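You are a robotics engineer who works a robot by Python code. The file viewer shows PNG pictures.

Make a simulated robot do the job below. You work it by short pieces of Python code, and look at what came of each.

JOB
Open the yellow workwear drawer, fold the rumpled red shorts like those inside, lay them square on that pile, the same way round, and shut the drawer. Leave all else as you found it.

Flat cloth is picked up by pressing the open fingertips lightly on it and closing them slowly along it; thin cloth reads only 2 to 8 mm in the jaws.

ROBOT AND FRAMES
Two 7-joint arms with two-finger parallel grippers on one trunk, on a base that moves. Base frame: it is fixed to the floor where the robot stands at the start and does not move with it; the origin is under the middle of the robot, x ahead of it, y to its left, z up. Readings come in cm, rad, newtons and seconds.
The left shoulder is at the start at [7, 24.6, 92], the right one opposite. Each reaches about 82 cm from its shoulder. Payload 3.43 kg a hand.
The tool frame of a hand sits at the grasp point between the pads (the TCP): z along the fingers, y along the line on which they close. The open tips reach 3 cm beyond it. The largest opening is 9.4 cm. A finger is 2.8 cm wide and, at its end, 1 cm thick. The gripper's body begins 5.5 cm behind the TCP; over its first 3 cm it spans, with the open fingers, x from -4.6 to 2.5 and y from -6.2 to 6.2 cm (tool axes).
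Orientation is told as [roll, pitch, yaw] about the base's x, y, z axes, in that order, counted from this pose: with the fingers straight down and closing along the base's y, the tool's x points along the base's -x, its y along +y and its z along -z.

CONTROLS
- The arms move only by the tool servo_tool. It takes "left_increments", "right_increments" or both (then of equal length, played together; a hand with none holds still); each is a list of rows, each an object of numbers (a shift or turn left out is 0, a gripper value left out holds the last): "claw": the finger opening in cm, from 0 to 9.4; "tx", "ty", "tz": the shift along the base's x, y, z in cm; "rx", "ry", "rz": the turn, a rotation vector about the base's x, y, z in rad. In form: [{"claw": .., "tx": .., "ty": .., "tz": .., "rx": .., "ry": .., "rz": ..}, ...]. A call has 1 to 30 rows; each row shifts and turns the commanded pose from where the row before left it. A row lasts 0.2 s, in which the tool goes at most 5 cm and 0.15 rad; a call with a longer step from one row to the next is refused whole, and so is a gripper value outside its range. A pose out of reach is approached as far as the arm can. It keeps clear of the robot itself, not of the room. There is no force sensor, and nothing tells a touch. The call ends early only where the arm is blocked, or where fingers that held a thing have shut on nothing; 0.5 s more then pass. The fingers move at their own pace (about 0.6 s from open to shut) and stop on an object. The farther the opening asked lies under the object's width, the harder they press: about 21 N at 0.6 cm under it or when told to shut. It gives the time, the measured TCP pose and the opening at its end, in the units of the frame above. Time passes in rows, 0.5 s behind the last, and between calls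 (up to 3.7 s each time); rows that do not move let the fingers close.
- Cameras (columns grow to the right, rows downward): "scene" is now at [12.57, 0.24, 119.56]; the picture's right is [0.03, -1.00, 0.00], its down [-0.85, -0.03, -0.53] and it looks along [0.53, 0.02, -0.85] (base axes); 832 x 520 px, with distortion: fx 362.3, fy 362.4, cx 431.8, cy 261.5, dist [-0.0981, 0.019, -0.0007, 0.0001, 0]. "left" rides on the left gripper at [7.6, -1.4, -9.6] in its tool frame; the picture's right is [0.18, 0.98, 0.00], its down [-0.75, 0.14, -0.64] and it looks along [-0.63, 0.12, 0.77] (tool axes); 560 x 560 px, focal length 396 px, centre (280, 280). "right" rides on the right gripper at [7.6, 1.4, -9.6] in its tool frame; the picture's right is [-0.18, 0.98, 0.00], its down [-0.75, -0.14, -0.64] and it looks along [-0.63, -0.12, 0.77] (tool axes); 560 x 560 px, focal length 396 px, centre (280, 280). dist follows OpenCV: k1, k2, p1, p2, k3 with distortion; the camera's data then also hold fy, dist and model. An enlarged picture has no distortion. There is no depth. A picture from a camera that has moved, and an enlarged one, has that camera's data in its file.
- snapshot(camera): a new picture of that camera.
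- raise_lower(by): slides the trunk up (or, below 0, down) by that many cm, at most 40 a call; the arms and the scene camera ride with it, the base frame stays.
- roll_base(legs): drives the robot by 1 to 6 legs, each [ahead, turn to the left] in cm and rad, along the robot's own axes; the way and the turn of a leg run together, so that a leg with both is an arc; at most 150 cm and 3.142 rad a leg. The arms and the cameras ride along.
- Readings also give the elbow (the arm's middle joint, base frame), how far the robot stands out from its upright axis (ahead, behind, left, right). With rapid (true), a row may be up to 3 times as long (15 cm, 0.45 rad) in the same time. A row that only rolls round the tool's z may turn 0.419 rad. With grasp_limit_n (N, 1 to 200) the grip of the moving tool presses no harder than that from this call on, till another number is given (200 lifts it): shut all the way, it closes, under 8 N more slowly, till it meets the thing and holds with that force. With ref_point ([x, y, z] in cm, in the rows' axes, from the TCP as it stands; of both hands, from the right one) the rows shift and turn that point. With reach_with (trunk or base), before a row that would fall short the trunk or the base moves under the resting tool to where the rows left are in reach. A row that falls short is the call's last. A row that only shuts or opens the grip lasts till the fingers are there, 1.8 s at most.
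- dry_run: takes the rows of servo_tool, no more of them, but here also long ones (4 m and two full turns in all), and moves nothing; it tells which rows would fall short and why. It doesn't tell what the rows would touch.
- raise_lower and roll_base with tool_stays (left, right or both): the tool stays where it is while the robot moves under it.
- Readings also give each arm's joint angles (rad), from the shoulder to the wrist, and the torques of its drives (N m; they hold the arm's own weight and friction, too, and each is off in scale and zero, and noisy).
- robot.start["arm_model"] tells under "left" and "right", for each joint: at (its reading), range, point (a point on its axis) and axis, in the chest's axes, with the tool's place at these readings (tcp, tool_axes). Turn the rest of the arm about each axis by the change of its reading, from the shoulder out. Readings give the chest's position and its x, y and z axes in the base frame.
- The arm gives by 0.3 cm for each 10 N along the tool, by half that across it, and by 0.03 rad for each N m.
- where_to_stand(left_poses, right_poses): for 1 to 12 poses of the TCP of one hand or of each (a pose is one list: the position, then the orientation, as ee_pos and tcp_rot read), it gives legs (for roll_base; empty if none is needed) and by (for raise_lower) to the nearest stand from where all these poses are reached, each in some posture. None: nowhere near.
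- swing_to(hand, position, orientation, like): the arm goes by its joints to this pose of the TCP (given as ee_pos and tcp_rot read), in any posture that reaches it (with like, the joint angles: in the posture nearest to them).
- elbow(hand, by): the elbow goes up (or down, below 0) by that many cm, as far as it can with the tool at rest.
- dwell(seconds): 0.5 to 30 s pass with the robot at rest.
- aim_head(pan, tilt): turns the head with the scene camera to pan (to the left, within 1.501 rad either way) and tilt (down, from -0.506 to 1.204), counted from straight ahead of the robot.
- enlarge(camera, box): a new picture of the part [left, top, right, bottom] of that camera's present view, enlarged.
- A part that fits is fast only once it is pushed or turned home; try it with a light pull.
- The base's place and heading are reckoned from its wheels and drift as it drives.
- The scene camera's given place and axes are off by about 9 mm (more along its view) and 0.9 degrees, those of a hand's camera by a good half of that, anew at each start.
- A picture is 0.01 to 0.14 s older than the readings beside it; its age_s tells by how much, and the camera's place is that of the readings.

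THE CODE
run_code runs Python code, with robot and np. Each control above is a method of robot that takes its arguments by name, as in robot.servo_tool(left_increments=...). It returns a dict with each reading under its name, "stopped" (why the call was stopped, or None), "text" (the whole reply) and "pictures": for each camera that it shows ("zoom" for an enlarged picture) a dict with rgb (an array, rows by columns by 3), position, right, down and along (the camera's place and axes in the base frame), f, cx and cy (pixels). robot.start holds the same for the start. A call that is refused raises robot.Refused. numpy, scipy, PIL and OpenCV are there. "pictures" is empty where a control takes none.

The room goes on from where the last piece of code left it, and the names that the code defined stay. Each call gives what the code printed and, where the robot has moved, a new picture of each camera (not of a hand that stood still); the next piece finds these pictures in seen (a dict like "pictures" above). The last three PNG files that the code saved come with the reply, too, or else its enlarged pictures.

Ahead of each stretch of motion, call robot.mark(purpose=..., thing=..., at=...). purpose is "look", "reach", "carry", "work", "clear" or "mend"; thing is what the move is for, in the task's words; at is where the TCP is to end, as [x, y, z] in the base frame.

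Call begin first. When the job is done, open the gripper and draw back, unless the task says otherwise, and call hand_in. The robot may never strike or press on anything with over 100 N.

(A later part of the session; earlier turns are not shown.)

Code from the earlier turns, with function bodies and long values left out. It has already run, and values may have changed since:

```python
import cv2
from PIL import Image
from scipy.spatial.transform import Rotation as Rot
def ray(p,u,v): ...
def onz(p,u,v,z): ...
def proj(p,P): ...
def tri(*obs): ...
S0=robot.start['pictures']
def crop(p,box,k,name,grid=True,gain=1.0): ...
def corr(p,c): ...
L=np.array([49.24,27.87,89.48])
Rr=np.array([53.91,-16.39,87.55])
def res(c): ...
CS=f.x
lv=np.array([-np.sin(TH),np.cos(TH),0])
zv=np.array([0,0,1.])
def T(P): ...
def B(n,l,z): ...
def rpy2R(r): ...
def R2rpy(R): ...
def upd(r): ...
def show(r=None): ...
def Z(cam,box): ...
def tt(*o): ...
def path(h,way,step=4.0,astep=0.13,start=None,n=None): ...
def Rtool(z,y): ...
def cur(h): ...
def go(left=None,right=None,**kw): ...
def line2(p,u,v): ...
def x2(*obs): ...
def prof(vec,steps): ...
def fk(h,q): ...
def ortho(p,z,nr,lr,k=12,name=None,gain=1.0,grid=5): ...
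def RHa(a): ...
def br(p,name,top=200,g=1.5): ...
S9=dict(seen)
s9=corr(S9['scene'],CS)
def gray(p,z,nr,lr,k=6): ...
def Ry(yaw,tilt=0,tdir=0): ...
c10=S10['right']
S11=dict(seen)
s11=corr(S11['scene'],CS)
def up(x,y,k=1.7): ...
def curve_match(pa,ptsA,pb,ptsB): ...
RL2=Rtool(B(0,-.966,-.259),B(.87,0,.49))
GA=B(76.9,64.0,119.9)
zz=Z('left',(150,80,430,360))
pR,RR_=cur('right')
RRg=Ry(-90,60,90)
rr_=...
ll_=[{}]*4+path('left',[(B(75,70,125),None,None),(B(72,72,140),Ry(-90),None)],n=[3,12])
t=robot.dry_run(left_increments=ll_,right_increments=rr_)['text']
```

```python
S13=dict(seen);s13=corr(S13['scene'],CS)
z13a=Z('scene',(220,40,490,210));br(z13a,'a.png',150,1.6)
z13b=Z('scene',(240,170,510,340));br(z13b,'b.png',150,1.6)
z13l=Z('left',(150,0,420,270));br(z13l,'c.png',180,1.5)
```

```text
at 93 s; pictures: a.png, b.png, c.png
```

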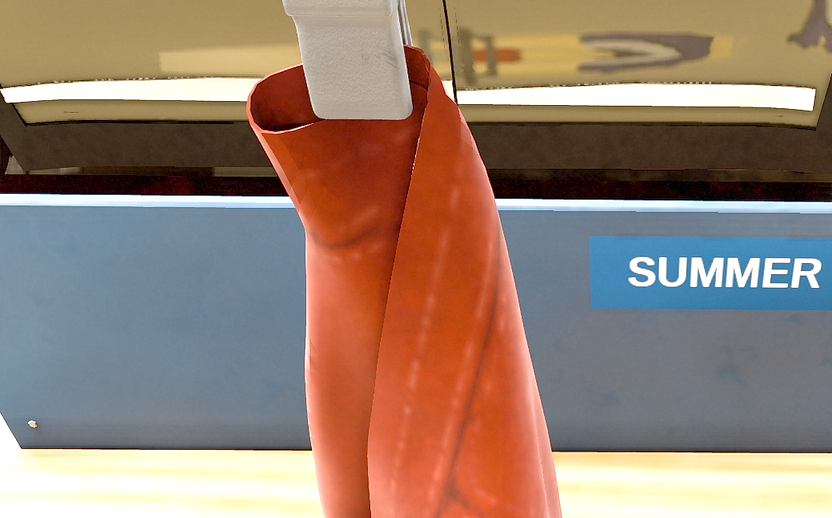

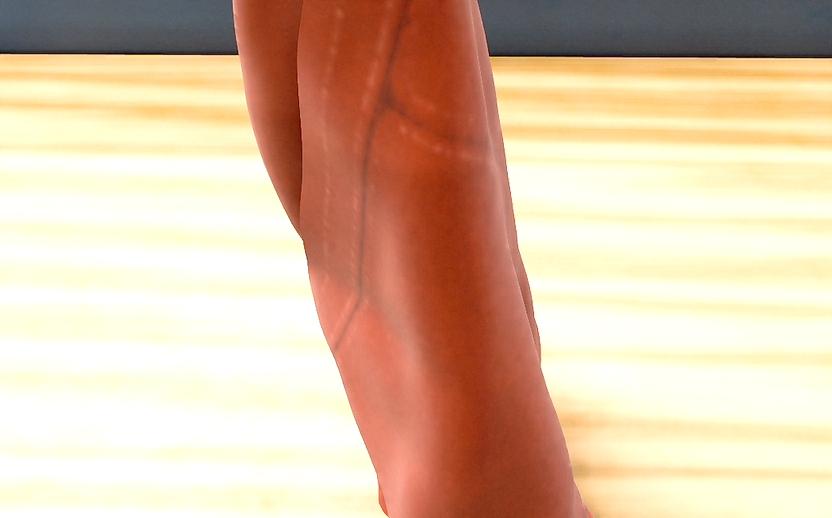

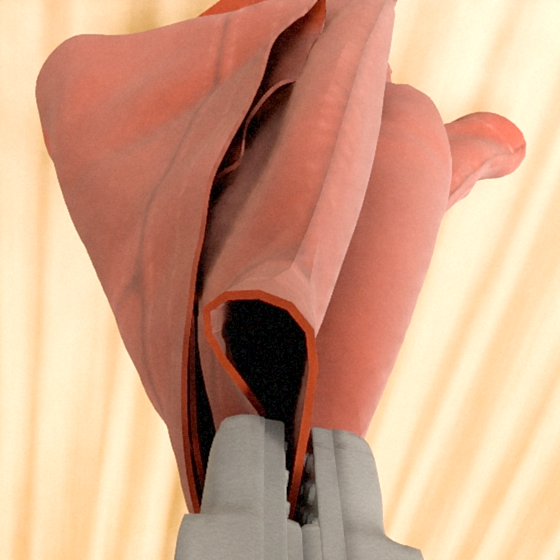

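```python
z13bc=corr(z13b,CS);z13ac=corr(z13a,CS)
print('T junction',tt((z13bc,385,97),(z13l,140,272)))
curve_match(z13l,[(205,240),(225,150),(255,85),(272,35),(300,10),(322,3)],z13bc,[(303,0),(297,100),(302,240),(310,280),(335,350),(380,480)])
curve_match(z13l,[(165,175),(195,110),(220,55),(228,18)],z13bc,[(408,0),(385,97),(365,170),(362,295),(335,350)])
zz=Z('left',(230,0,350,120));br(zz,'a.png',180,1.5)
```

```text
T junction (array([ 68.18,  70.39, 124.78]), [0.17, 0.17])
[205 240] [303.   0.] [ 69.94  72.82 127.8 ] 0.37
[225 150] [299.  63.] [ 70.26  73.94 124.5 ] 0.02
[255  85] [298. 137.] [ 70.87  74.95 120.12] 0.01
[272  35] [301. 211.] [ 71.24  75.84 115.24] 0.01
[300  10] [302. 240.] [ 72.19  76.51 112.14] 0.03
[322   3] [302. 233.] [ 73.01  76.79 111.69] 0.03
[165 175] [365. 177.] [ 68.39  71.93 120.36] 0.01
[195 110] [363. 262.] [ 68.83  72.92 114.54] 0.02
[220  55] [352. 315.] [ 69.38  74.21 109.9 ] 0.0
[228  18] [338. 344.] [ 69.45  75.28 107.44] 0.01
at 94 s; pictures: a.png
```

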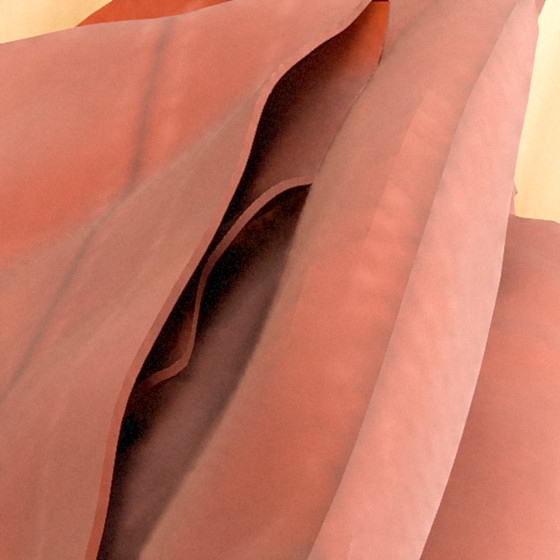

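```python
robot.mark(purpose='reach',thing='second waistband corner of the red shorts',at=list(B(70,70,112)))
ll_=path('left',[(B(73,73,143),Ry(-10),None),(B(74,74,143),Ry(66),None)],n=[10,10])
RRg=Ry(-125,68,55)
rr_=[{}]*8+path('right',[(B(62,56,119),RRg,6)],n=[12])
t=robot.dry_run(left_increments=ll_,right_increments=rr_)['text'];print(t)
if t.startswith('every'): r=go(left=ll_,right=rr_)
```

```text
right hand would fall short: row 18, 19, 20 (row 18: joint 4 at its end (1 is at the shoulder); short by 1.2 cm and 0.035 rad; the last pose is in reach with the trunk moved by -15.0 cm; with reach_with the robot looks for a place from which the rows are in reach)
at 94 s; pictures: scene
```

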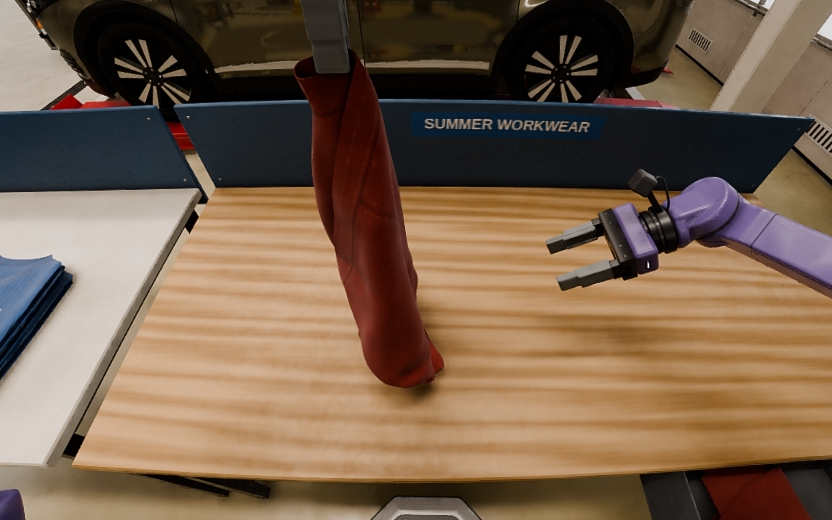

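```python
robot.mark(purpose='reach',thing='second waistband corner of the red shorts',at=list(B(73,77,112)))
ll_=path('left',[(B(74,76,143),Ry(-10),None),(B(77,81,143),Ry(66),None)],n=[10,10])
rr_=[{}]*8+path('right',[(B(66,63,119),RRg,6)],n=[12])
t=robot.dry_run(left_increments=ll_,right_increments=rr_)['text'];print(t)
if t.startswith('every'): r=go(left=ll_,right=rr_)
```

```text
every row is in reach
t 99.0 stopped None base [6.24, 68.51, 0.245] chest [6.64, 68.37, 123.96]
left T [ 77.    81.11 142.99] rot [0.002, 0.0, 1.422] w 0.31 q [2.761, -0.026, 0.161, 0.906, 0.845, -2.361, 2.211] elb [ 46.17  86.7  149.8 ]
right T [ 66.09  63.04 118.96] rot [0.012, 1.187, -1.895] w 5.95 q [2.772, 0.489, 0.574, 2.466, 2.768, -0.456, -0.195] elb [ 42.56  26.61 147.6 ]
at 99 s; pictures: scene, right, left
```

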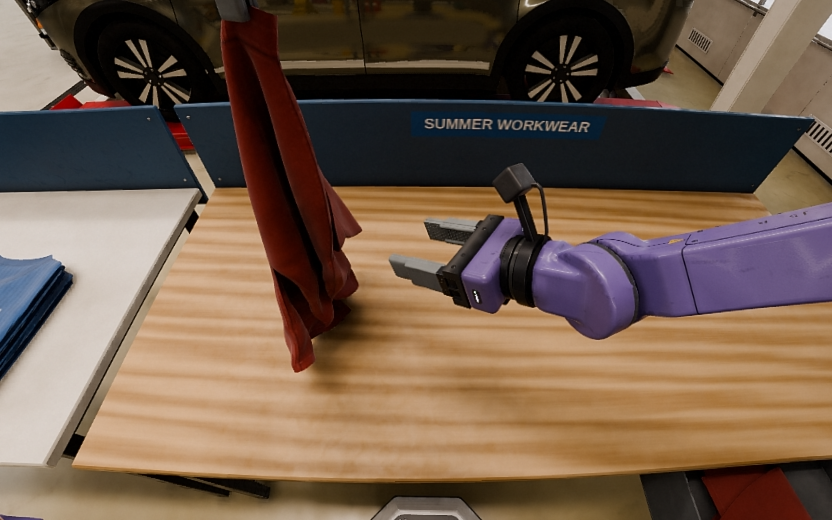

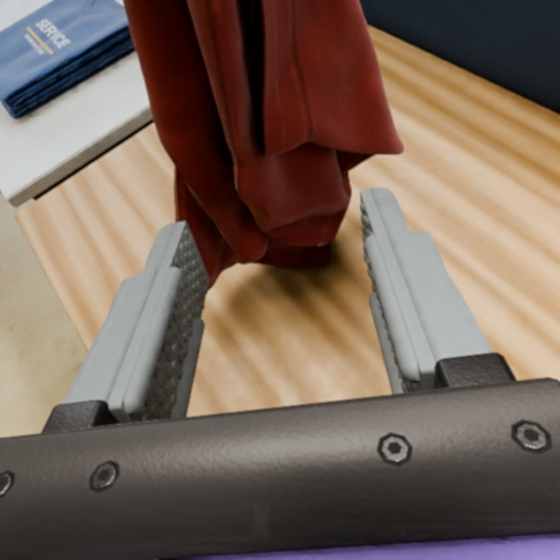

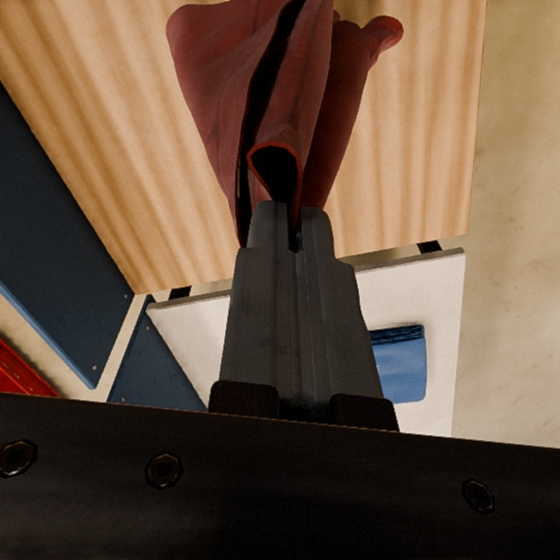

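```python
show(robot.dwell(seconds=1.5))
z14=Z('scene',(230,130,430,255));br(z14,'a.png',130,1.7)
z14r=Z('right',(160,0,420,260));br(z14r,'b.png',150,1.7)
z14b=Z('scene',(230,220,430,345));br(z14b,'c.png',130,1.7)
```

```text
t 104.3 stopped None base [6.24, 68.51, 0.245] chest [6.64, 68.38, 123.96]
left T [ 77.01  81.15 142.99] rot [0.002, 0.0, 1.422] w 0.31 q [2.761, -0.026, 0.161, 0.906, 0.845, -2.363, 2.211] elb [ 46.17  86.7  149.7 ]
right T [ 66.11  63.1  118.94] rot [0.012, 1.187, -1.895] w 5.95 q [2.77, 0.485, 0.576, 2.464, 2.768, -0.456, -0.195] elb [ 42.56  26.61 147.6 ]
at 105 s; pictures: scene, a.png, b.png, c.png
```

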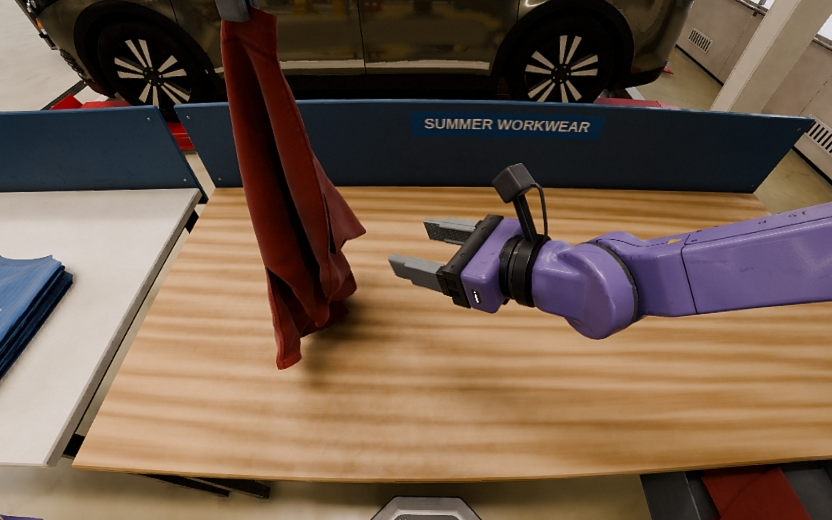

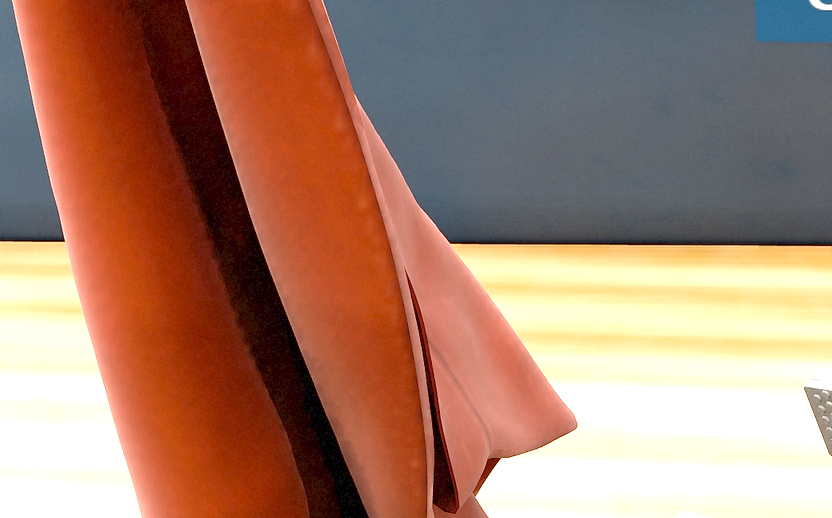

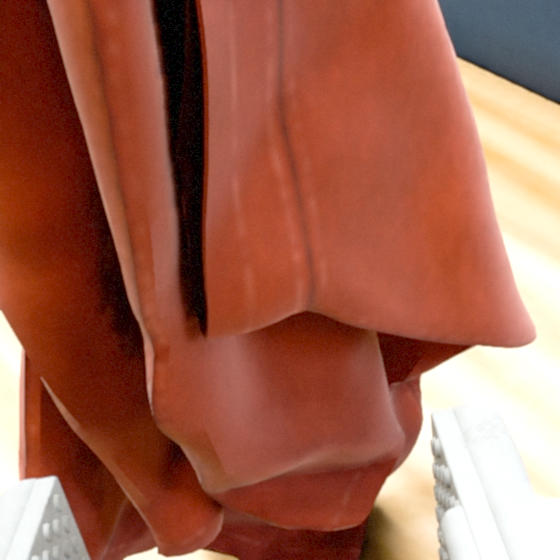

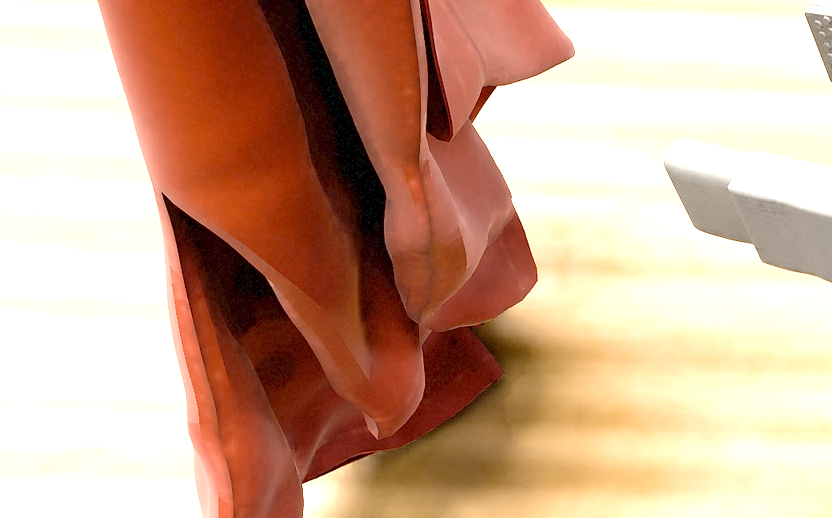

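```python
z14c=corr(z14,CS)
print('B',tt((z14c,455,512),(z14r,207,335)))
print('band end',tt((z14c,492,457),(z14r,310,310)))
print('hip',tt((z14c,575,425),(z14r,535,338)))
z15=Z('scene',(270,180,400,290));br(z15,'a.png',130,1.7)
z15r=Z('right',(160,0,420,260));br(z15r,'b.png',150,1.7)
```

```text
B (array([ 73.12,  76.83, 109.66]), [0.17, 0.17])
band end (array([ 76.84,  76.14, 108.5 ]), [0.21, 0.21])
hip (array([88.44, 75.34, 98.4 ]), [0.09, 0.09])
at 105 s; pictures: a.png, b.png
```

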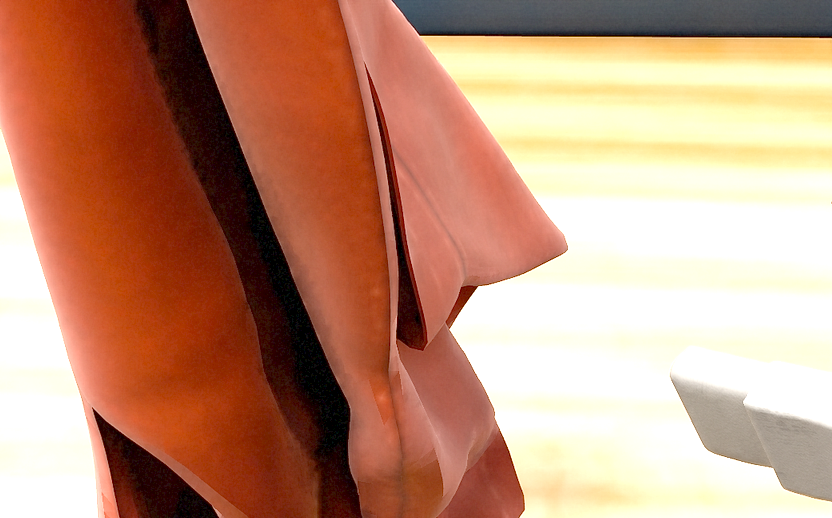

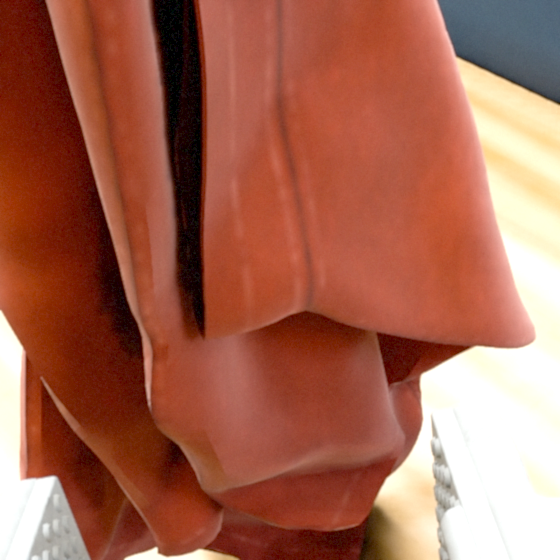

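```python
z15c=corr(z15,CS)
print('B',tt((z15c,423,349),(z15r,205,336)),'end',tt((z15c,465,285),(z15r,309,310)))
print('outer edge');curve_match(z15r,[(205,300),(205,230),(207,130),(203,30)],z15c,[(424,349),(422,310),(405,230),(390,150),(366,65),(355,10)])
print('A seam');curve_match(z15r,[(100,50),(125,170),(140,260),(152,345),(158,410)],z15c,[(345,20),(368,130),(385,220),(391,330),(393,372),(402,450),(402,518)])
print('A right silhouette');curve_match(z15r,[(160,100),(175,230),(183,310)],z15c,[(355,20),(377,130),(392,220),(398,330),(400,372)])
print('inner',tt((z15c,399,343),(z15r,186,322)))
print(T(z15r['position']),T(z15c['position']))
```

```text
B (array([ 73.11,  76.96, 109.55]), [0.19, 0.19]) end (array([ 76.95,  76.35, 108.29]), [0.21, 0.21])
outer edge
[205 300] [423. 324.] [ 73.33  76.85 110.75] 0.0
[205 230] [411. 259.] [ 73.98  76.85 113.  ] 0.03
[207 130] [396. 179.] [ 74.85  76.95 115.59] 0.01
[203  30] [379. 110.] [ 75.44  77.07 117.84] 0.01
A seam
[100  50] [372. 154.] [ 72.33  76.47 119.07] 0.01
[125 170] [386. 237.] [ 72.06  76.69 116.09] 0.03
[140 260] [390. 313.] [ 71.8   77.15 113.14] 0.03
[152 345] [395. 393.] [ 71.4   77.61 109.76] 0.0
[158 410] [402. 464.] [ 70.84  77.93 106.73] 0.01
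A right silhouette
[160 100] [384. 173.] [ 73.62  76.77 117.11] 0.02
[175 230] [395. 272.] [ 73.18  77.16 113.33] 0.02
[183 310] [399. 348.] [ 72.85  77.63 110.19] 0.0
inner (array([ 72.91,  77.58, 109.99]), [0.25, 0.25])
[ 63.86  57.37 129.62] [ 38.97  64.16 150.86]
at 105 s; pictures: none, as the robot has not moved
```

```python
print('sheet silhouette');curve_match(z15r,[(378,335),(385,390),(402,440)],z15c,[(430,305),(447,328),(475,375),(495,415),(490,445)])
print('A sheet lower',tt((z15c,440,480),(z15r,225,485)))
print('seam');curve_match(z15r,[(260,325),(350,325),(400,337),(470,346)],z15c,[(423,349),(450,318),(465,285),(500,280),(535,266),(567,248)])
Bp=B(75.0,76.8,109.0)
for sgn in (1,-1):
  for el in (35,50):
    e=np.radians(el);d=B(0.0,np.cos(e),np.sin(e));c=B(0,np.sin(e),-np.cos(e))
    RB=Rtool(d,c*sgn)
    rows=path('right',[(Bp-d*3-lv*5-zv*1,RB,5),(Bp-d*3,None,None),(Bp,None,None)],step=8,astep=0.25)
    print(sgn,el,T(RB[:,0]),len(rows),robot.dry_run(right_increments=rows)['text'])
```

```text
sheet silhouette
[378 335] [440. 318.] [ 82.56  79.52 100.37] 0.01
[385 390] [472. 370.] [82.03 78.62 97.78] 0.03
[402 440] [494. 420.] [82.95 78.55 93.21] 0.01
A sheet lower (array([ 72.32,  77.2 , 102.67]), [0.76, 0.76])
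seam
[260 325] [436. 334.] [ 75.32  77.25 107.93] 0.0
[350 325] [455. 308.] [ 79.76  77.87 104.2 ] 0.01
[400 337] [454. 309.] [83.64 79.22 99.65] 0.01
[470 346] [457. 302.] [90.95 81.46 91.8 ] 0.01
1 35 [1. 0. 0.] 10 every row is in reach
1 50 [ 1. -0. -0.] 11 every row is in reach
-1 35 [-1. -0.  0.] 10 every row is in reach
-1 50 [-1.  0.  0.] 10 every row is in reach
at 105 s; pictures: scene
```

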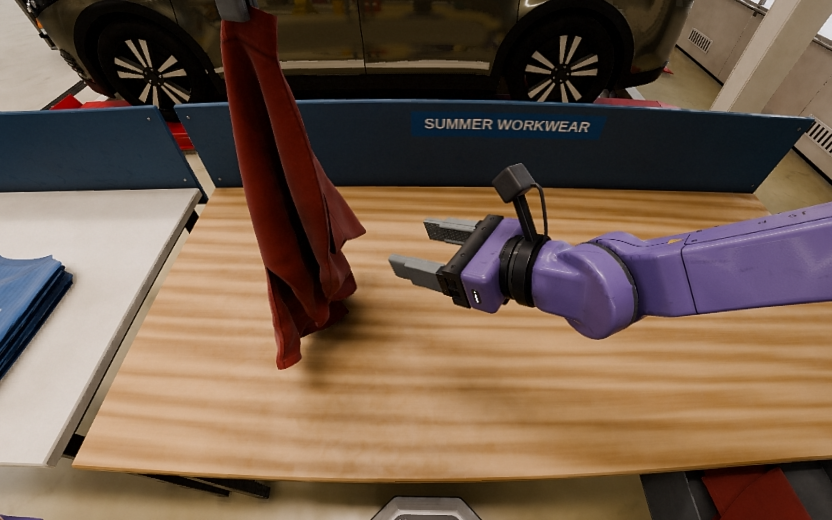

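```python
e=np.radians(48);dB=B(0.0,np.cos(e),np.sin(e));cB=B(0,np.sin(e),-np.cos(e));RB=Rtool(dB,-cB)
PB=Bp-dB*5-lv*2.5
rows=path('right',[(PB,RB,4.5)],astep=0.13)
t=robot.dry_run(right_increments=rows)['text'];print(len(rows),t)
robot.mark(purpose='reach',thing='second waistband corner of the red shorts',at=list(Bp))
if t.startswith('every'): r=go(right=rows)
```

```text
15 every row is in reach
t 108.3 stopped None base [6.24, 68.51, 0.245] chest [6.62, 68.36, 123.89]
left T [ 76.95  81.15 143.03] rot [0.002, -0.002, 1.422] w 0.31 q [2.761, -0.026, 0.161, 0.902, 0.848, -2.368, 2.215] elb [ 46.27  86.67 149.7 ]
right T [ 74.99  71.01 105.29] rot [2.41, 0.0, 0.274] w 4.45 q [1.314, -0.007, 0.775, 0.976, 2.159, -2.131, -0.412] elb [ 58.64  40.45 114.5 ]
at 108 s; pictures: scene, right
```

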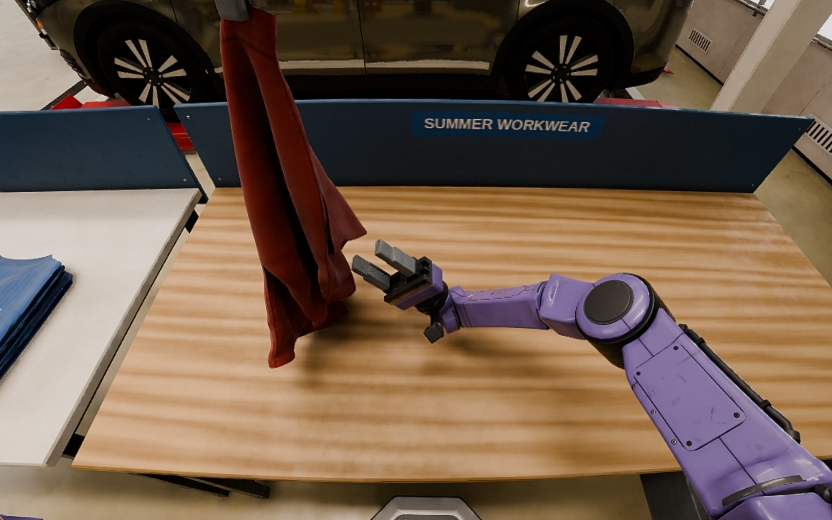

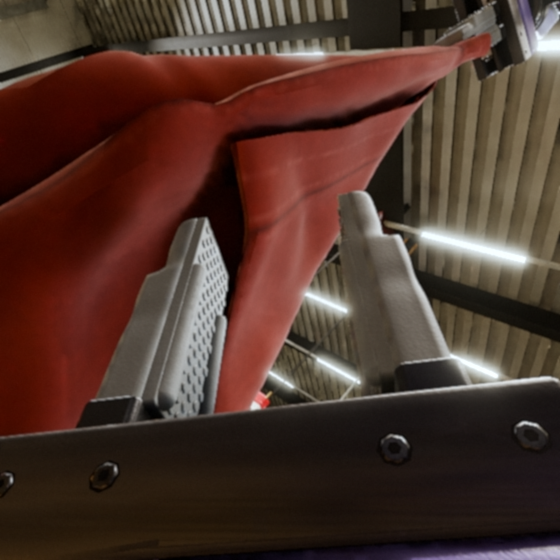

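```python
c16=seen['right']
print(tt((c16,235,142),(z15c,423,349)),tt((c16,245,235),(z15c,465,285)))
p0,_=cur('right')
P1=p0+dB*5.0+cB*0.7
P2=P1+zv*1.6+lv*0.6
print(T(P1),T(P2))
r=go(right=path('right',[(P1,RB,None),(P2,None,None)],n=[3,2]))
zz=Z('right',(130,60,430,360));br(zz,'a.png',150,1.6)
```

```text
(array([ 73.36,  77.07, 109.53]), [0.02, 0.02]) (array([ 77.22,  76.47, 108.26]), [0.0, 0.0])
[ 74.99  74.88 108.54] [ 74.99  75.48 110.14]
t 110.4 stopped None base [6.24, 68.51, 0.245] chest [6.64, 68.39, 124.07]
left T [ 76.99  81.18 143.01] rot [0.002, 0.0, 1.422] w 0.31 q [2.765, -0.026, 0.159, 0.913, 0.841, -2.356, 2.206] elb [ 46.17  86.7  149.9 ]
right T [ 74.99  75.55 110.13] rot [2.409, 0.002, 0.272] w 4.45 q [1.431, -0.086, 0.771, 1.044, 2.217, -2.026, -0.503] elb [ 59.36  42.64 118.  ]
at 111 s; pictures: scene, right, a.png
```

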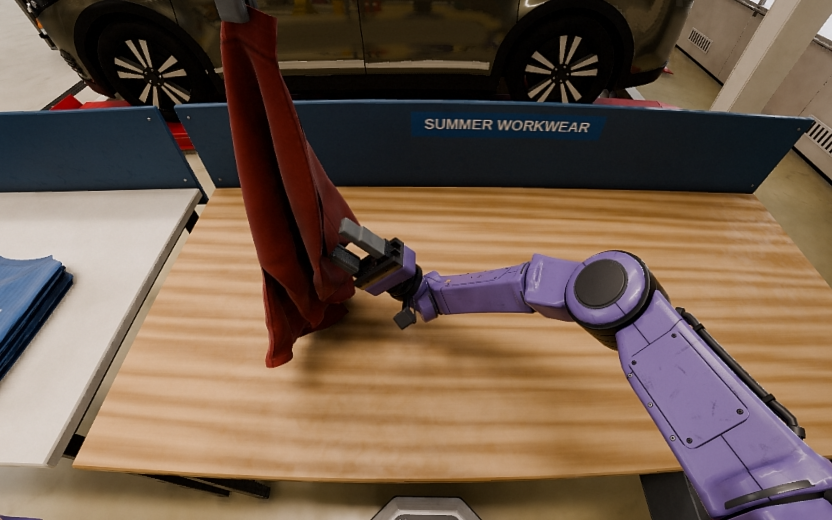

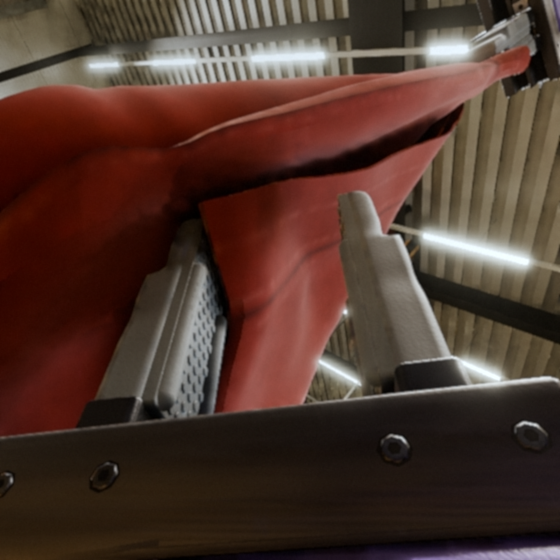

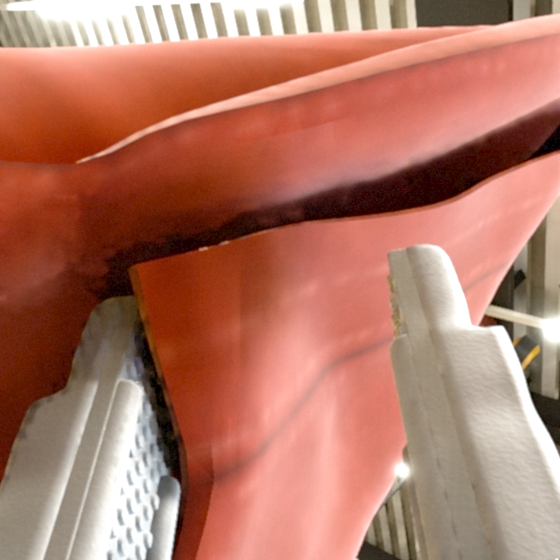

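```python
z17=Z('scene',(300,195,400,285));br(z17,'a.png',130,1.7)
z17r=Z('right',(130,110,400,380));br(z17r,'b.png',150,1.6)
p0,R_=cur('right')
for uv in [(200,203),(228,315)]:
    o,d=ray(seen['right'],*uv);o=R_.T@(o-p0);d=R_.T@d
    print([np.round(o+d*(x-o[0])/d[0],1).tolist() for x in (2,1.4,0,-1.4,-2.5)])
```

```text
[[2.0, -2.2, 1.4], [1.4, -2.6, 2.6], [0.0, -3.5, 5.4], [-1.4, -4.4, 8.2], [-2.5, -5.1, 10.4]]
[[2.0, -0.7, -3.8], [1.4, -1.0, -3.1], [0.0, -1.5, -1.7], [-1.4, -2.0, -0.2], [-2.5, -2.5, 1.0]]
at 111 s; pictures: a.png, b.png
```

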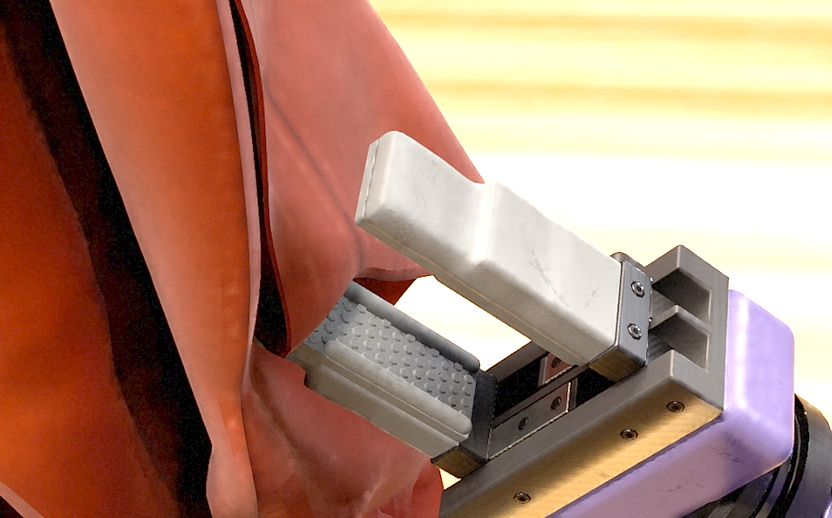

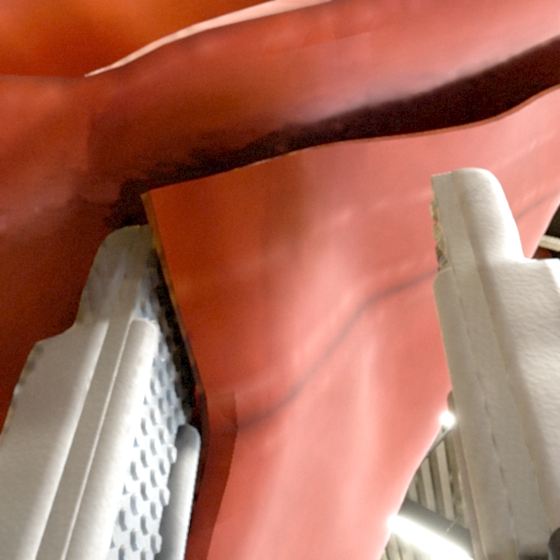

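```python
r=go(right=[{'tz':0.5,'claw':3.5},{'tz':0.5,'claw':2.5},{'claw':0}])
z17=Z('scene',(300,195,400,285));br(z17,'a.png',130,1.7)
z17r=Z('right',(130,110,400,380));br(z17r,'b.png',150,1.6)
```

```text
t 112.2 stopped None base [6.24, 68.51, 0.245] chest [6.63, 68.4, 124.07]
left T [ 76.98  81.2  143.02] rot [0.002, 0.0, 1.422] w 0.31 q [2.765, -0.026, 0.159, 0.913, 0.841, -2.356, 2.206] elb [ 46.17  86.7  149.9 ]
right T [ 75.01  75.51 111.12] rot [2.409, 0.002, 0.281] w 0.71 q [1.459, -0.073, 0.778, 1.073, 2.213, -2.016, -0.506] elb [ 59.6   42.36 118.8 ]
at 113 s; pictures: scene, right, a.png, b.png
```

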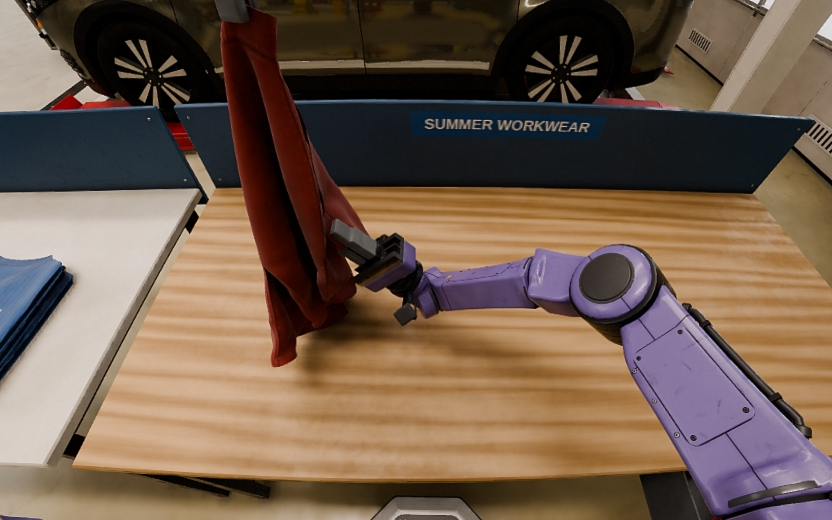

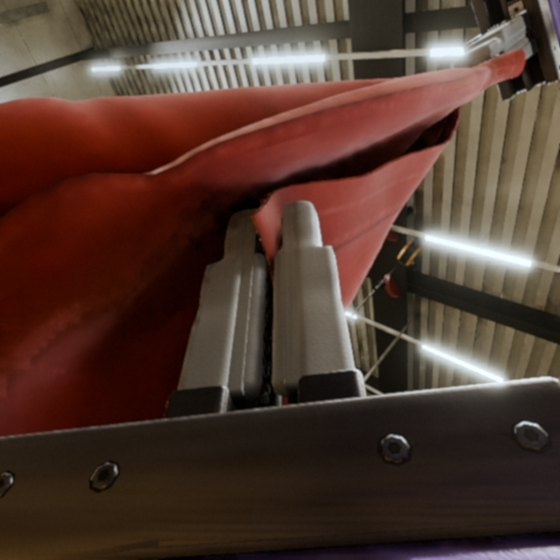

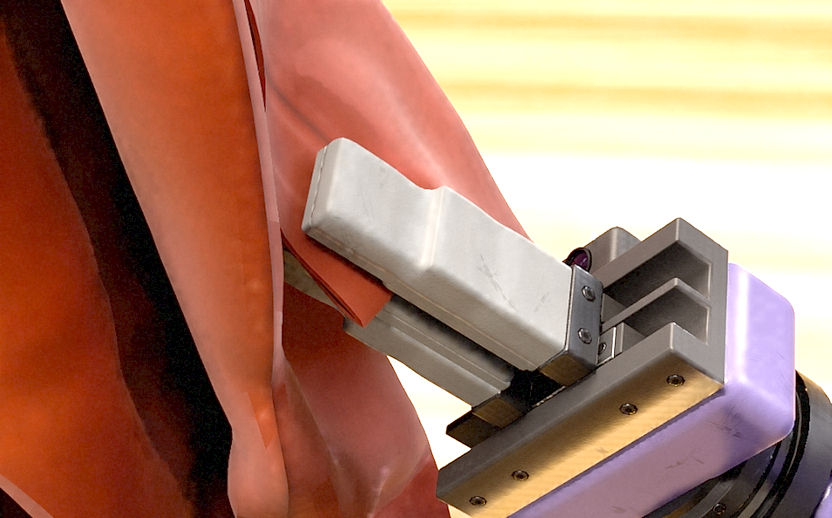

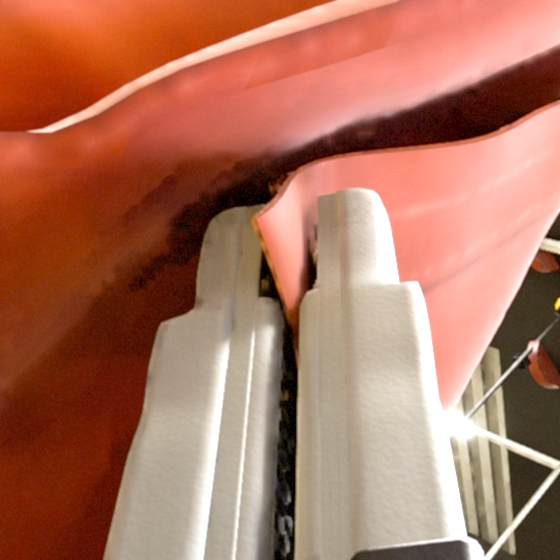

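```python
def hangposes(ang,flL=20,flR=30,rho=0):
    b=B(np.cos(np.radians(ang)),np.sin(np.radians(ang)),0);t=np.cross(b,zv)   # t: trailing side
    Q=Rot.from_rotvec(np.cross(t,zv)*np.radians(rho)).as_matrix()
    a=np.radians(flL);RL=Rtool(-zv*np.cos(a)+b*np.sin(a),t)
    a=np.radians(flR);RR=Rtool(b*np.cos(a)-zv*np.sin(a),t)
    return b,t,Q@RL,Q@RR
def tips(p,R): return p+R[:,2]*3
def slerp(R1,R2,s): return Rot.from_rotvec(Rot.from_matrix(R2@R1.T).as_rotvec()*s).as_matrix()@R1
def rows_from(h,poses,claws=None,start=None):
    return path(h,[(p,R,None if claws is None else claws[i]) for i,(p,R) in enumerate(poses)],n=[1]*len(poses),start=start)
def mx(rows): return round(max(np.linalg.norm([w.get(k,0) for k in('rx','ry','rz')]) for w in rows),3),round(max(np.linalg.norm([w.get(k,0) for k in('tx','ty','tz')]) for w in rows),2)
b,t_,RLh,RRh=hangposes(65,15,30,20)
print(T(RLh.T),T(RRh.T))
pL,RL_=cur('left');pR,RR_=cur('right')
tL0,tR0=tips(pL,RL_),tips(pR,RR_);print(np.linalg.norm(tL0-tR0))
tL1=B(78,74,134);tR1=tL1-b*28.5
v0=tR0-tL0;v1=tR1-tL1
N=24;PL=[];PR=[]
for i in range(1,N+1):
    s_=i/N;s2=s_*s_*(3-2*s_)*0.4+0.6*s_
    tl=tL0+(tL1-tL0)*s2
    v=v0*(1-s2)+v1*s2;v=v/np.linalg.norm(v)*(27*(1-s2)+28.5*s2-4*np.sin(np.pi*s2)*0.6)
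    Rl=slerp(Ry(66),Ry(-20),min(1,s_*2)) if s_<=.5 else slerp(Ry(-20),RLh,s_*2-1)
    Rr_=slerp(RR_,RRh,s2)
    PL.append((tl-Rl[:,2]*3,Rl));PR.append((tl+v-Rr_[:,2]*3,Rr_))
ll_=rows_from('left',PL);rr_=rows_from('right',PR);print(mx(ll_),mx(rr_))
print(robot.dry_run(left_increments=ll_,right_increments=rr_)['text'])
```

```text
[[ 0.33  0.91  0.24]
 [ 0.85 -0.4   0.34]
 [ 0.41  0.09 -0.91]] [[-0.06  0.58  0.81]
 [ 0.85 -0.4   0.34]
 [ 0.52  0.71 -0.47]]
26.994805957439667
(np.float64(0.138), np.float64(0.55)) (np.float64(0.086), np.float64(2.36))
right hand would fall short: row 14, 15, 16, 17, 18 (row 14: joint 4 at its end (1 is at the shoulder); short by 0.6 cm and 0.017 rad; another posture of the arm reaches the last pose; with reach_with the robot looks for a place from which the rows are in reach)
at 113 s; pictures: scene
```

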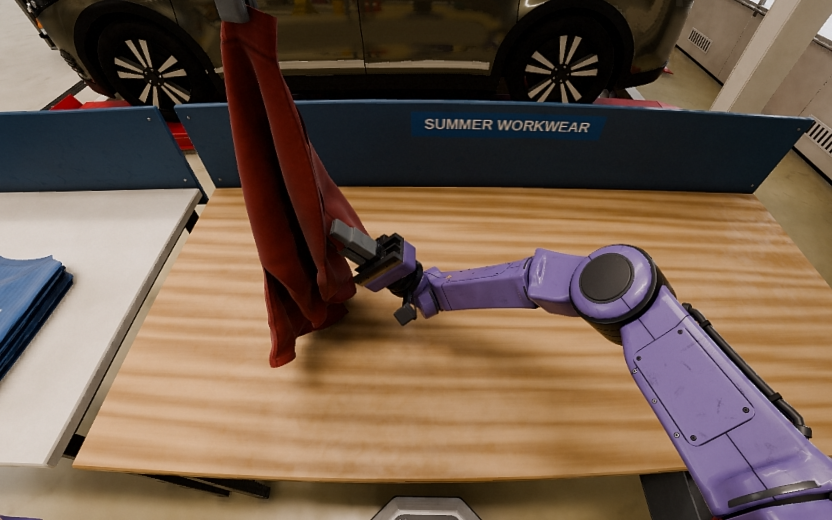

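```python
b,t_,RLh,RRh=hangposes(78,15,30,20)
tL1=B(80,77,134);tR1=tL1-b*28.5;v1=tR1-tL1
PL=[];PR=[]
for i in range(1,N+1):
    s_=i/N;s2=s_*s_*(3-2*s_)*0.4+0.6*s_
    tl=tL0+(tL1-tL0)*s2
    v=v0*(1-s2)+v1*s2;v=v/np.linalg.norm(v)*(27*(1-s2)+28.5*s2-2.4*np.sin(np.pi*s2))
    Rl=slerp(Ry(66),Ry(-15),min(1,s_*2)) if s_<=.5 else slerp(Ry(-15),RLh,s_*2-1)
    Rr_=slerp(RR_,RRh,s2)
    PL.append((tl-Rl[:,2]*3,Rl));PR.append((tl+v-Rr_[:,2]*3,Rr_))
ll_=rows_from('left',PL);rr_=rows_from('right',PR);print(mx(ll_),mx(rr_))
t=robot.dry_run(left_increments=ll_,right_increments=rr_)['text'];print(t)
if t.startswith('every'):
    robot.mark(purpose='work',thing='red shorts',at=list(PR[-1][0]))
    r=go(left=ll_,right=rr_)
```

```text
(np.float64(0.127), np.float64(0.45)) (np.float64(0.085), np.float64(2.27))
every row is in reach
t 118.8 stopped None base [6.24, 68.51, 0.245] chest [6.63, 68.37, 124.02]
left T [ 78.8   76.41 136.76] rot [0.36, 0.237, -1.41] w 0.31 q [2.623, 0.379, 0.997, 1.412, -0.431, -1.909, -0.305] elb [ 48.24  96.19 147.4 ]
right T [ 72.99  46.69 135.44] rot [0.628, 0.949, -0.97] w 0.71 q [2.953, 0.935, 0.515, 1.894, 0.173, -0.937, 2.014] elb [ 36.38  16.51 141.6 ]
at 119 s; pictures: scene, right, left
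```

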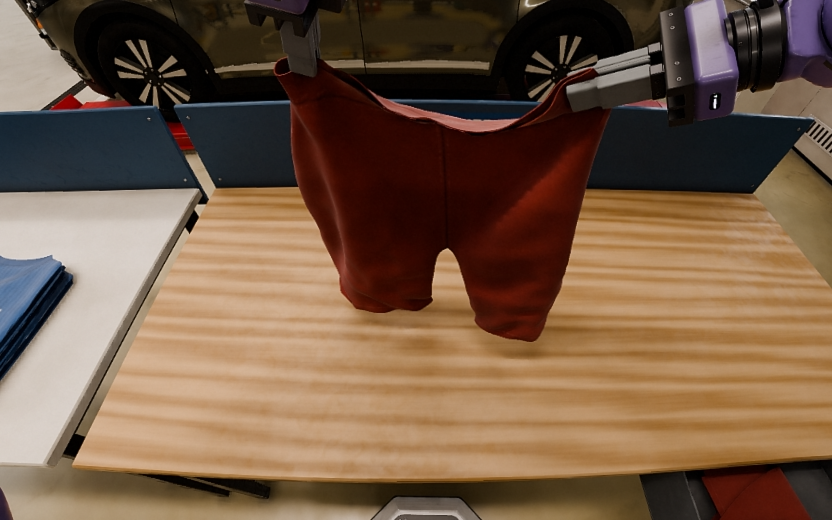

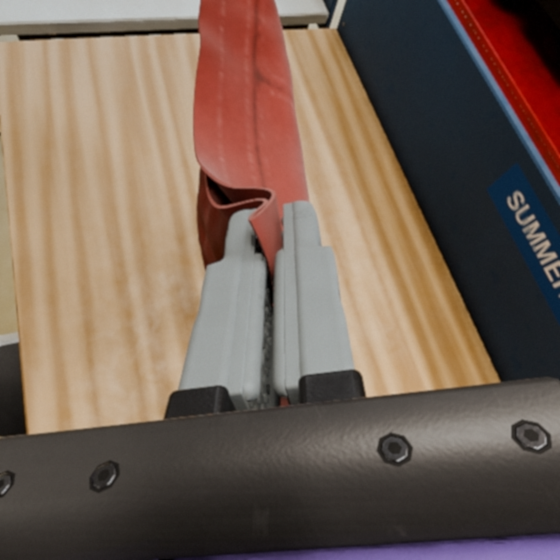

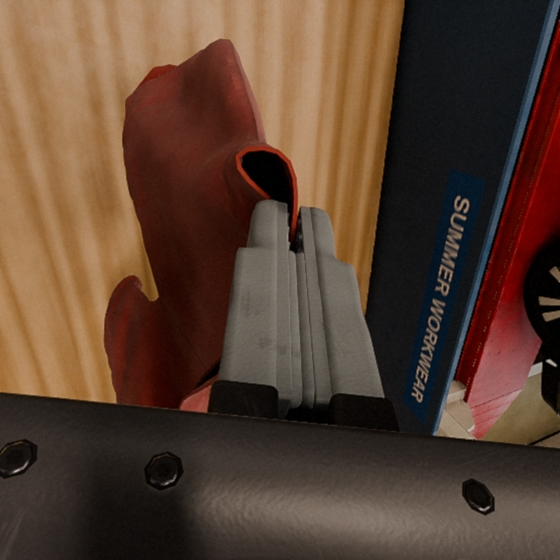

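```python
S18=dict(seen)
z18=Z('scene',(220,45,690,345));br(z18,'a.png',150,1.7)
z18b=Z('scene',(340,90,560,230));br(z18b,'b.png',130,1.8)
z18r=Z('right',(130,0,400,270));br(z18r,'c.png',200,1.3)
```

```text
at 123 s; pictures: a.png, b.png, c.png
```

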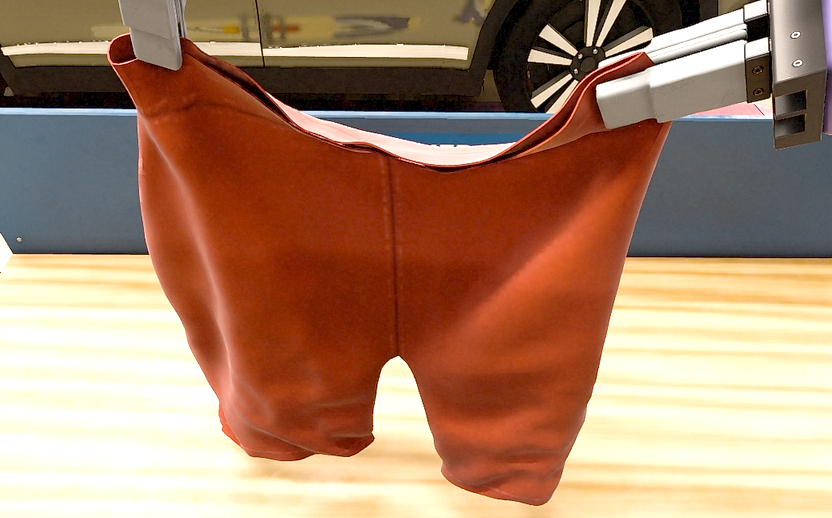

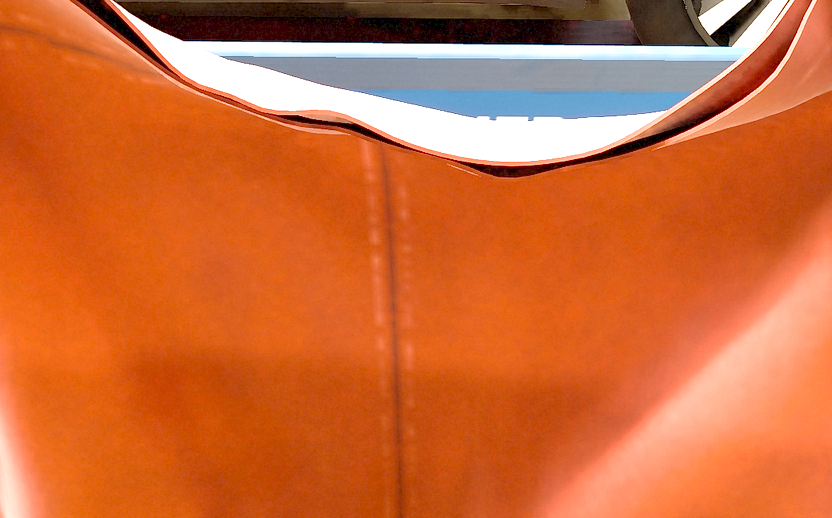

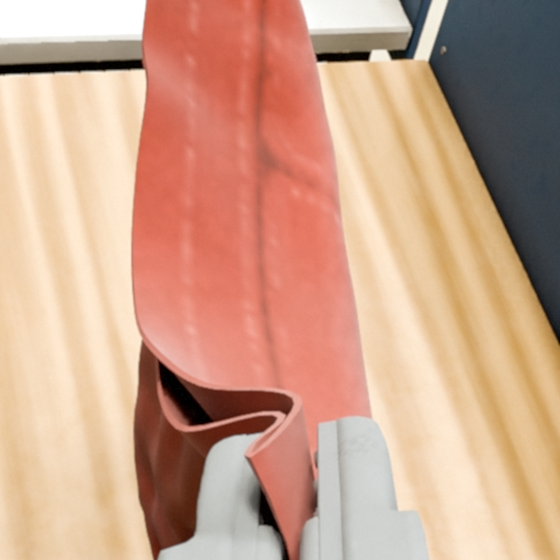

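```python
im=S13['left']['rgb'].copy()
im=(255*np.clip(im/150,0,1)**(1/2.2)).astype(np.uint8)
im=cv2.resize(im[:200,:200],None,fx=4,fy=4,interpolation=cv2.INTER_CUBIC)
for x in (10,15,20,24):
  for z_ in (25,80):
    P=[np.array([6.24,68.51,z_])+x*np.array([np.cos(.245),np.sin(.245),0])+y*np.array([-np.sin(.245),np.cos(.245),0]) for y in(-10,0,10)]
    uv=(proj(S13['left'],P)*4).astype(int)
    cv2.polylines(im,[uv.reshape(-1,1,2)],False,(0,255,0) if z_==80 else (0,0,255),1);cv2.putText(im,str(x),tuple(int(a) for a in uv[0]),0,0.5,(0,255,0) if z_==80 else (0,0,255),1)
Image.fromarray(im).save('a.png')
# table height from the two head heights
for nm,a,b_ in [('back-left',(S9['scene'],None),None)]: pass
e9=[(100,451),(300,458),(520,456),(700,448)];
def edge_v(p,u,v0,v1):
    g=p['rgb'][v0:v1,u-2:u+3].astype(float).sum(2).mean(1);d=np.diff(g);i=np.argmin(d);w=d[i-1:i+2];return v0+i+0.5+(w[2]-w[0])/w.sum()
for u in (330,540,600):
    a=edge_v(S9['scene'],u,445,466);b_=edge_v(S11['scene'],u,465,486)
    print(u,a,b_,x2((s9,u,a),(s11,u,b_)),x2((s9,u,a),(S13['left'],115,200)))
```

```text
330 462.66712328767125 477.654954954955 (array([48.14, 73.87]), [0.0, 0.0]) (array([46.7 , 83.25]), [0.0, 0.0])
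540 457.4166666666667 475.51125 (array([46.26, 86.89]), [0.0, 0.0]) (array([46.79, 83.5 ]), [0.0, 0.0])
600 457.66306954436453 474.6442786069652 (array([45.83, 86.96]), [0.0, 0.0]) (array([46.47, 82.6 ]), [0.0, 0.0])
at 123 s; pictures: a.png
```

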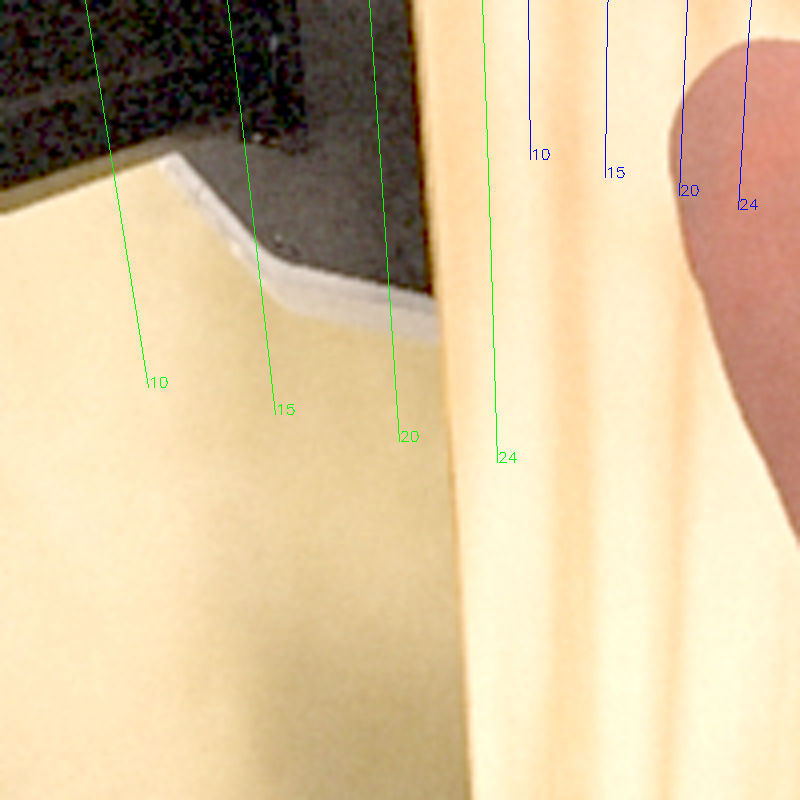

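```python
def sweep(pa,pb,zs_,nr,lr,k=4):
    out=[]
    for z_ in zs_:
        ims=[];ms=[]
        for p in(pa,pb):
            im=ortho(p,z_,nr,lr,k=k,grid=0).astype(np.float32)
            R_,G_,B_=im[...,0],im[...,1],im[...,2]
            m=((R_>110)&(G_>0.55*R_)&(G_<0.93*R_)&(B_<0.85*R_)).astype(np.uint8);m=cv2.erode(m,np.ones((7,7),np.uint8)).astype(np.float32)
            g=np.log(G_+B_+1)
            f=lambda s_:cv2.GaussianBlur(g*m,(0,0),s_)/(cv2.GaussianBlur(m,(0,0),s_)+1e-6)
            ims.append(f(1.2)-f(8));ms.append(m)
        m=(ms[0]*ms[1])>0
        out.append(np.corrcoef(ims[0][m],ims[1][m])[0,1] if m.sum()>500 else 0)
    i=int(np.argmax(out));return round(float(zs_[i]),2),round(float(out[i]),2),int(m.sum())
zs_=np.arange(78,85,0.1)
print(sweep(S9['left'],S11['left'],zs_,(60,122),(75,125)))
print(sweep(S11['left'],S13['left'],zs_,(50,122),(20,125)))
print(sweep(S9['left'],S13['left'],zs_,(50,122),(20,125)))
print(sweep(S9['right'],c10,zs_,(50,122),(10,90)))
print(sweep(S9['right'],S11['right'],zs_,(50,122),(10,90)))
print(sweep(S13['right'],S11['right'],zs_,(50,122),(10,120)))
print(sweep(s9,s11,zs_,(50,122),(0,120)))
print(sweep(s9,S9['left'],zs_,(50,122),(0,120)),sweep(s9,S9['right'],zs_,(50,122),(0,120)))
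```

```text
(82.9, 0.97, 23182)
(82.8, 0.95, 4118)
(82.8, 0.92, 538)
(83.0, 0.82, 3147)
(84.4, 0.79, 1234)
(84.3, 0.5, 1503)
(82.2, 0.96, 88156)
(79.1, -0.02, 20066) (79.2, 0.57, 2866)
at 123 s; pictures: none, as the robot has not moved
```

```python
def crop2(p,c,r=16,k=12):
    return cv2.resize((255*np.clip(p['rgb'][c[1]-r:c[1]+r,c[0]-r:c[0]+r]/200,0,1)**(1/1.8)).astype(np.uint8),None,fx=k//2,fy=k//2,interpolation=cv2.INTER_CUBIC)
ptsL=[(146,180),(149,250),(429,228),(400,287)];ptsR=[(141,231),(168,287),(414,182),(411,250)]
Image.fromarray(np.vstack([np.hstack([crop2(S0['left'],c,20) for c in ptsL]),np.hstack([crop2(S0['right'],c,20) for c in ptsR])])).save('a.png')
for h,c in(('left',L),('right',Rr)):
    print(h,proj(S0[h],[c+[x,y,-3] for y in(-4.69,4.69) for x in(-1.4,1.4)]).tolist())
```

```text
left [[149.13992174323727, 162.3073935285329], [150.8434616396238, 231.90482667767128], [413.793264740475, 208.1363918311281], [386.38246811743613, 267.8720003683328]]
right [[142.3685010649179, 207.89550272534927], [170.2930571237279, 267.91762302603524], [408.1400433264756, 161.8116907959229], [406.67246882889543, 231.74195460125932]]
at 123 s; pictures: a.png
```

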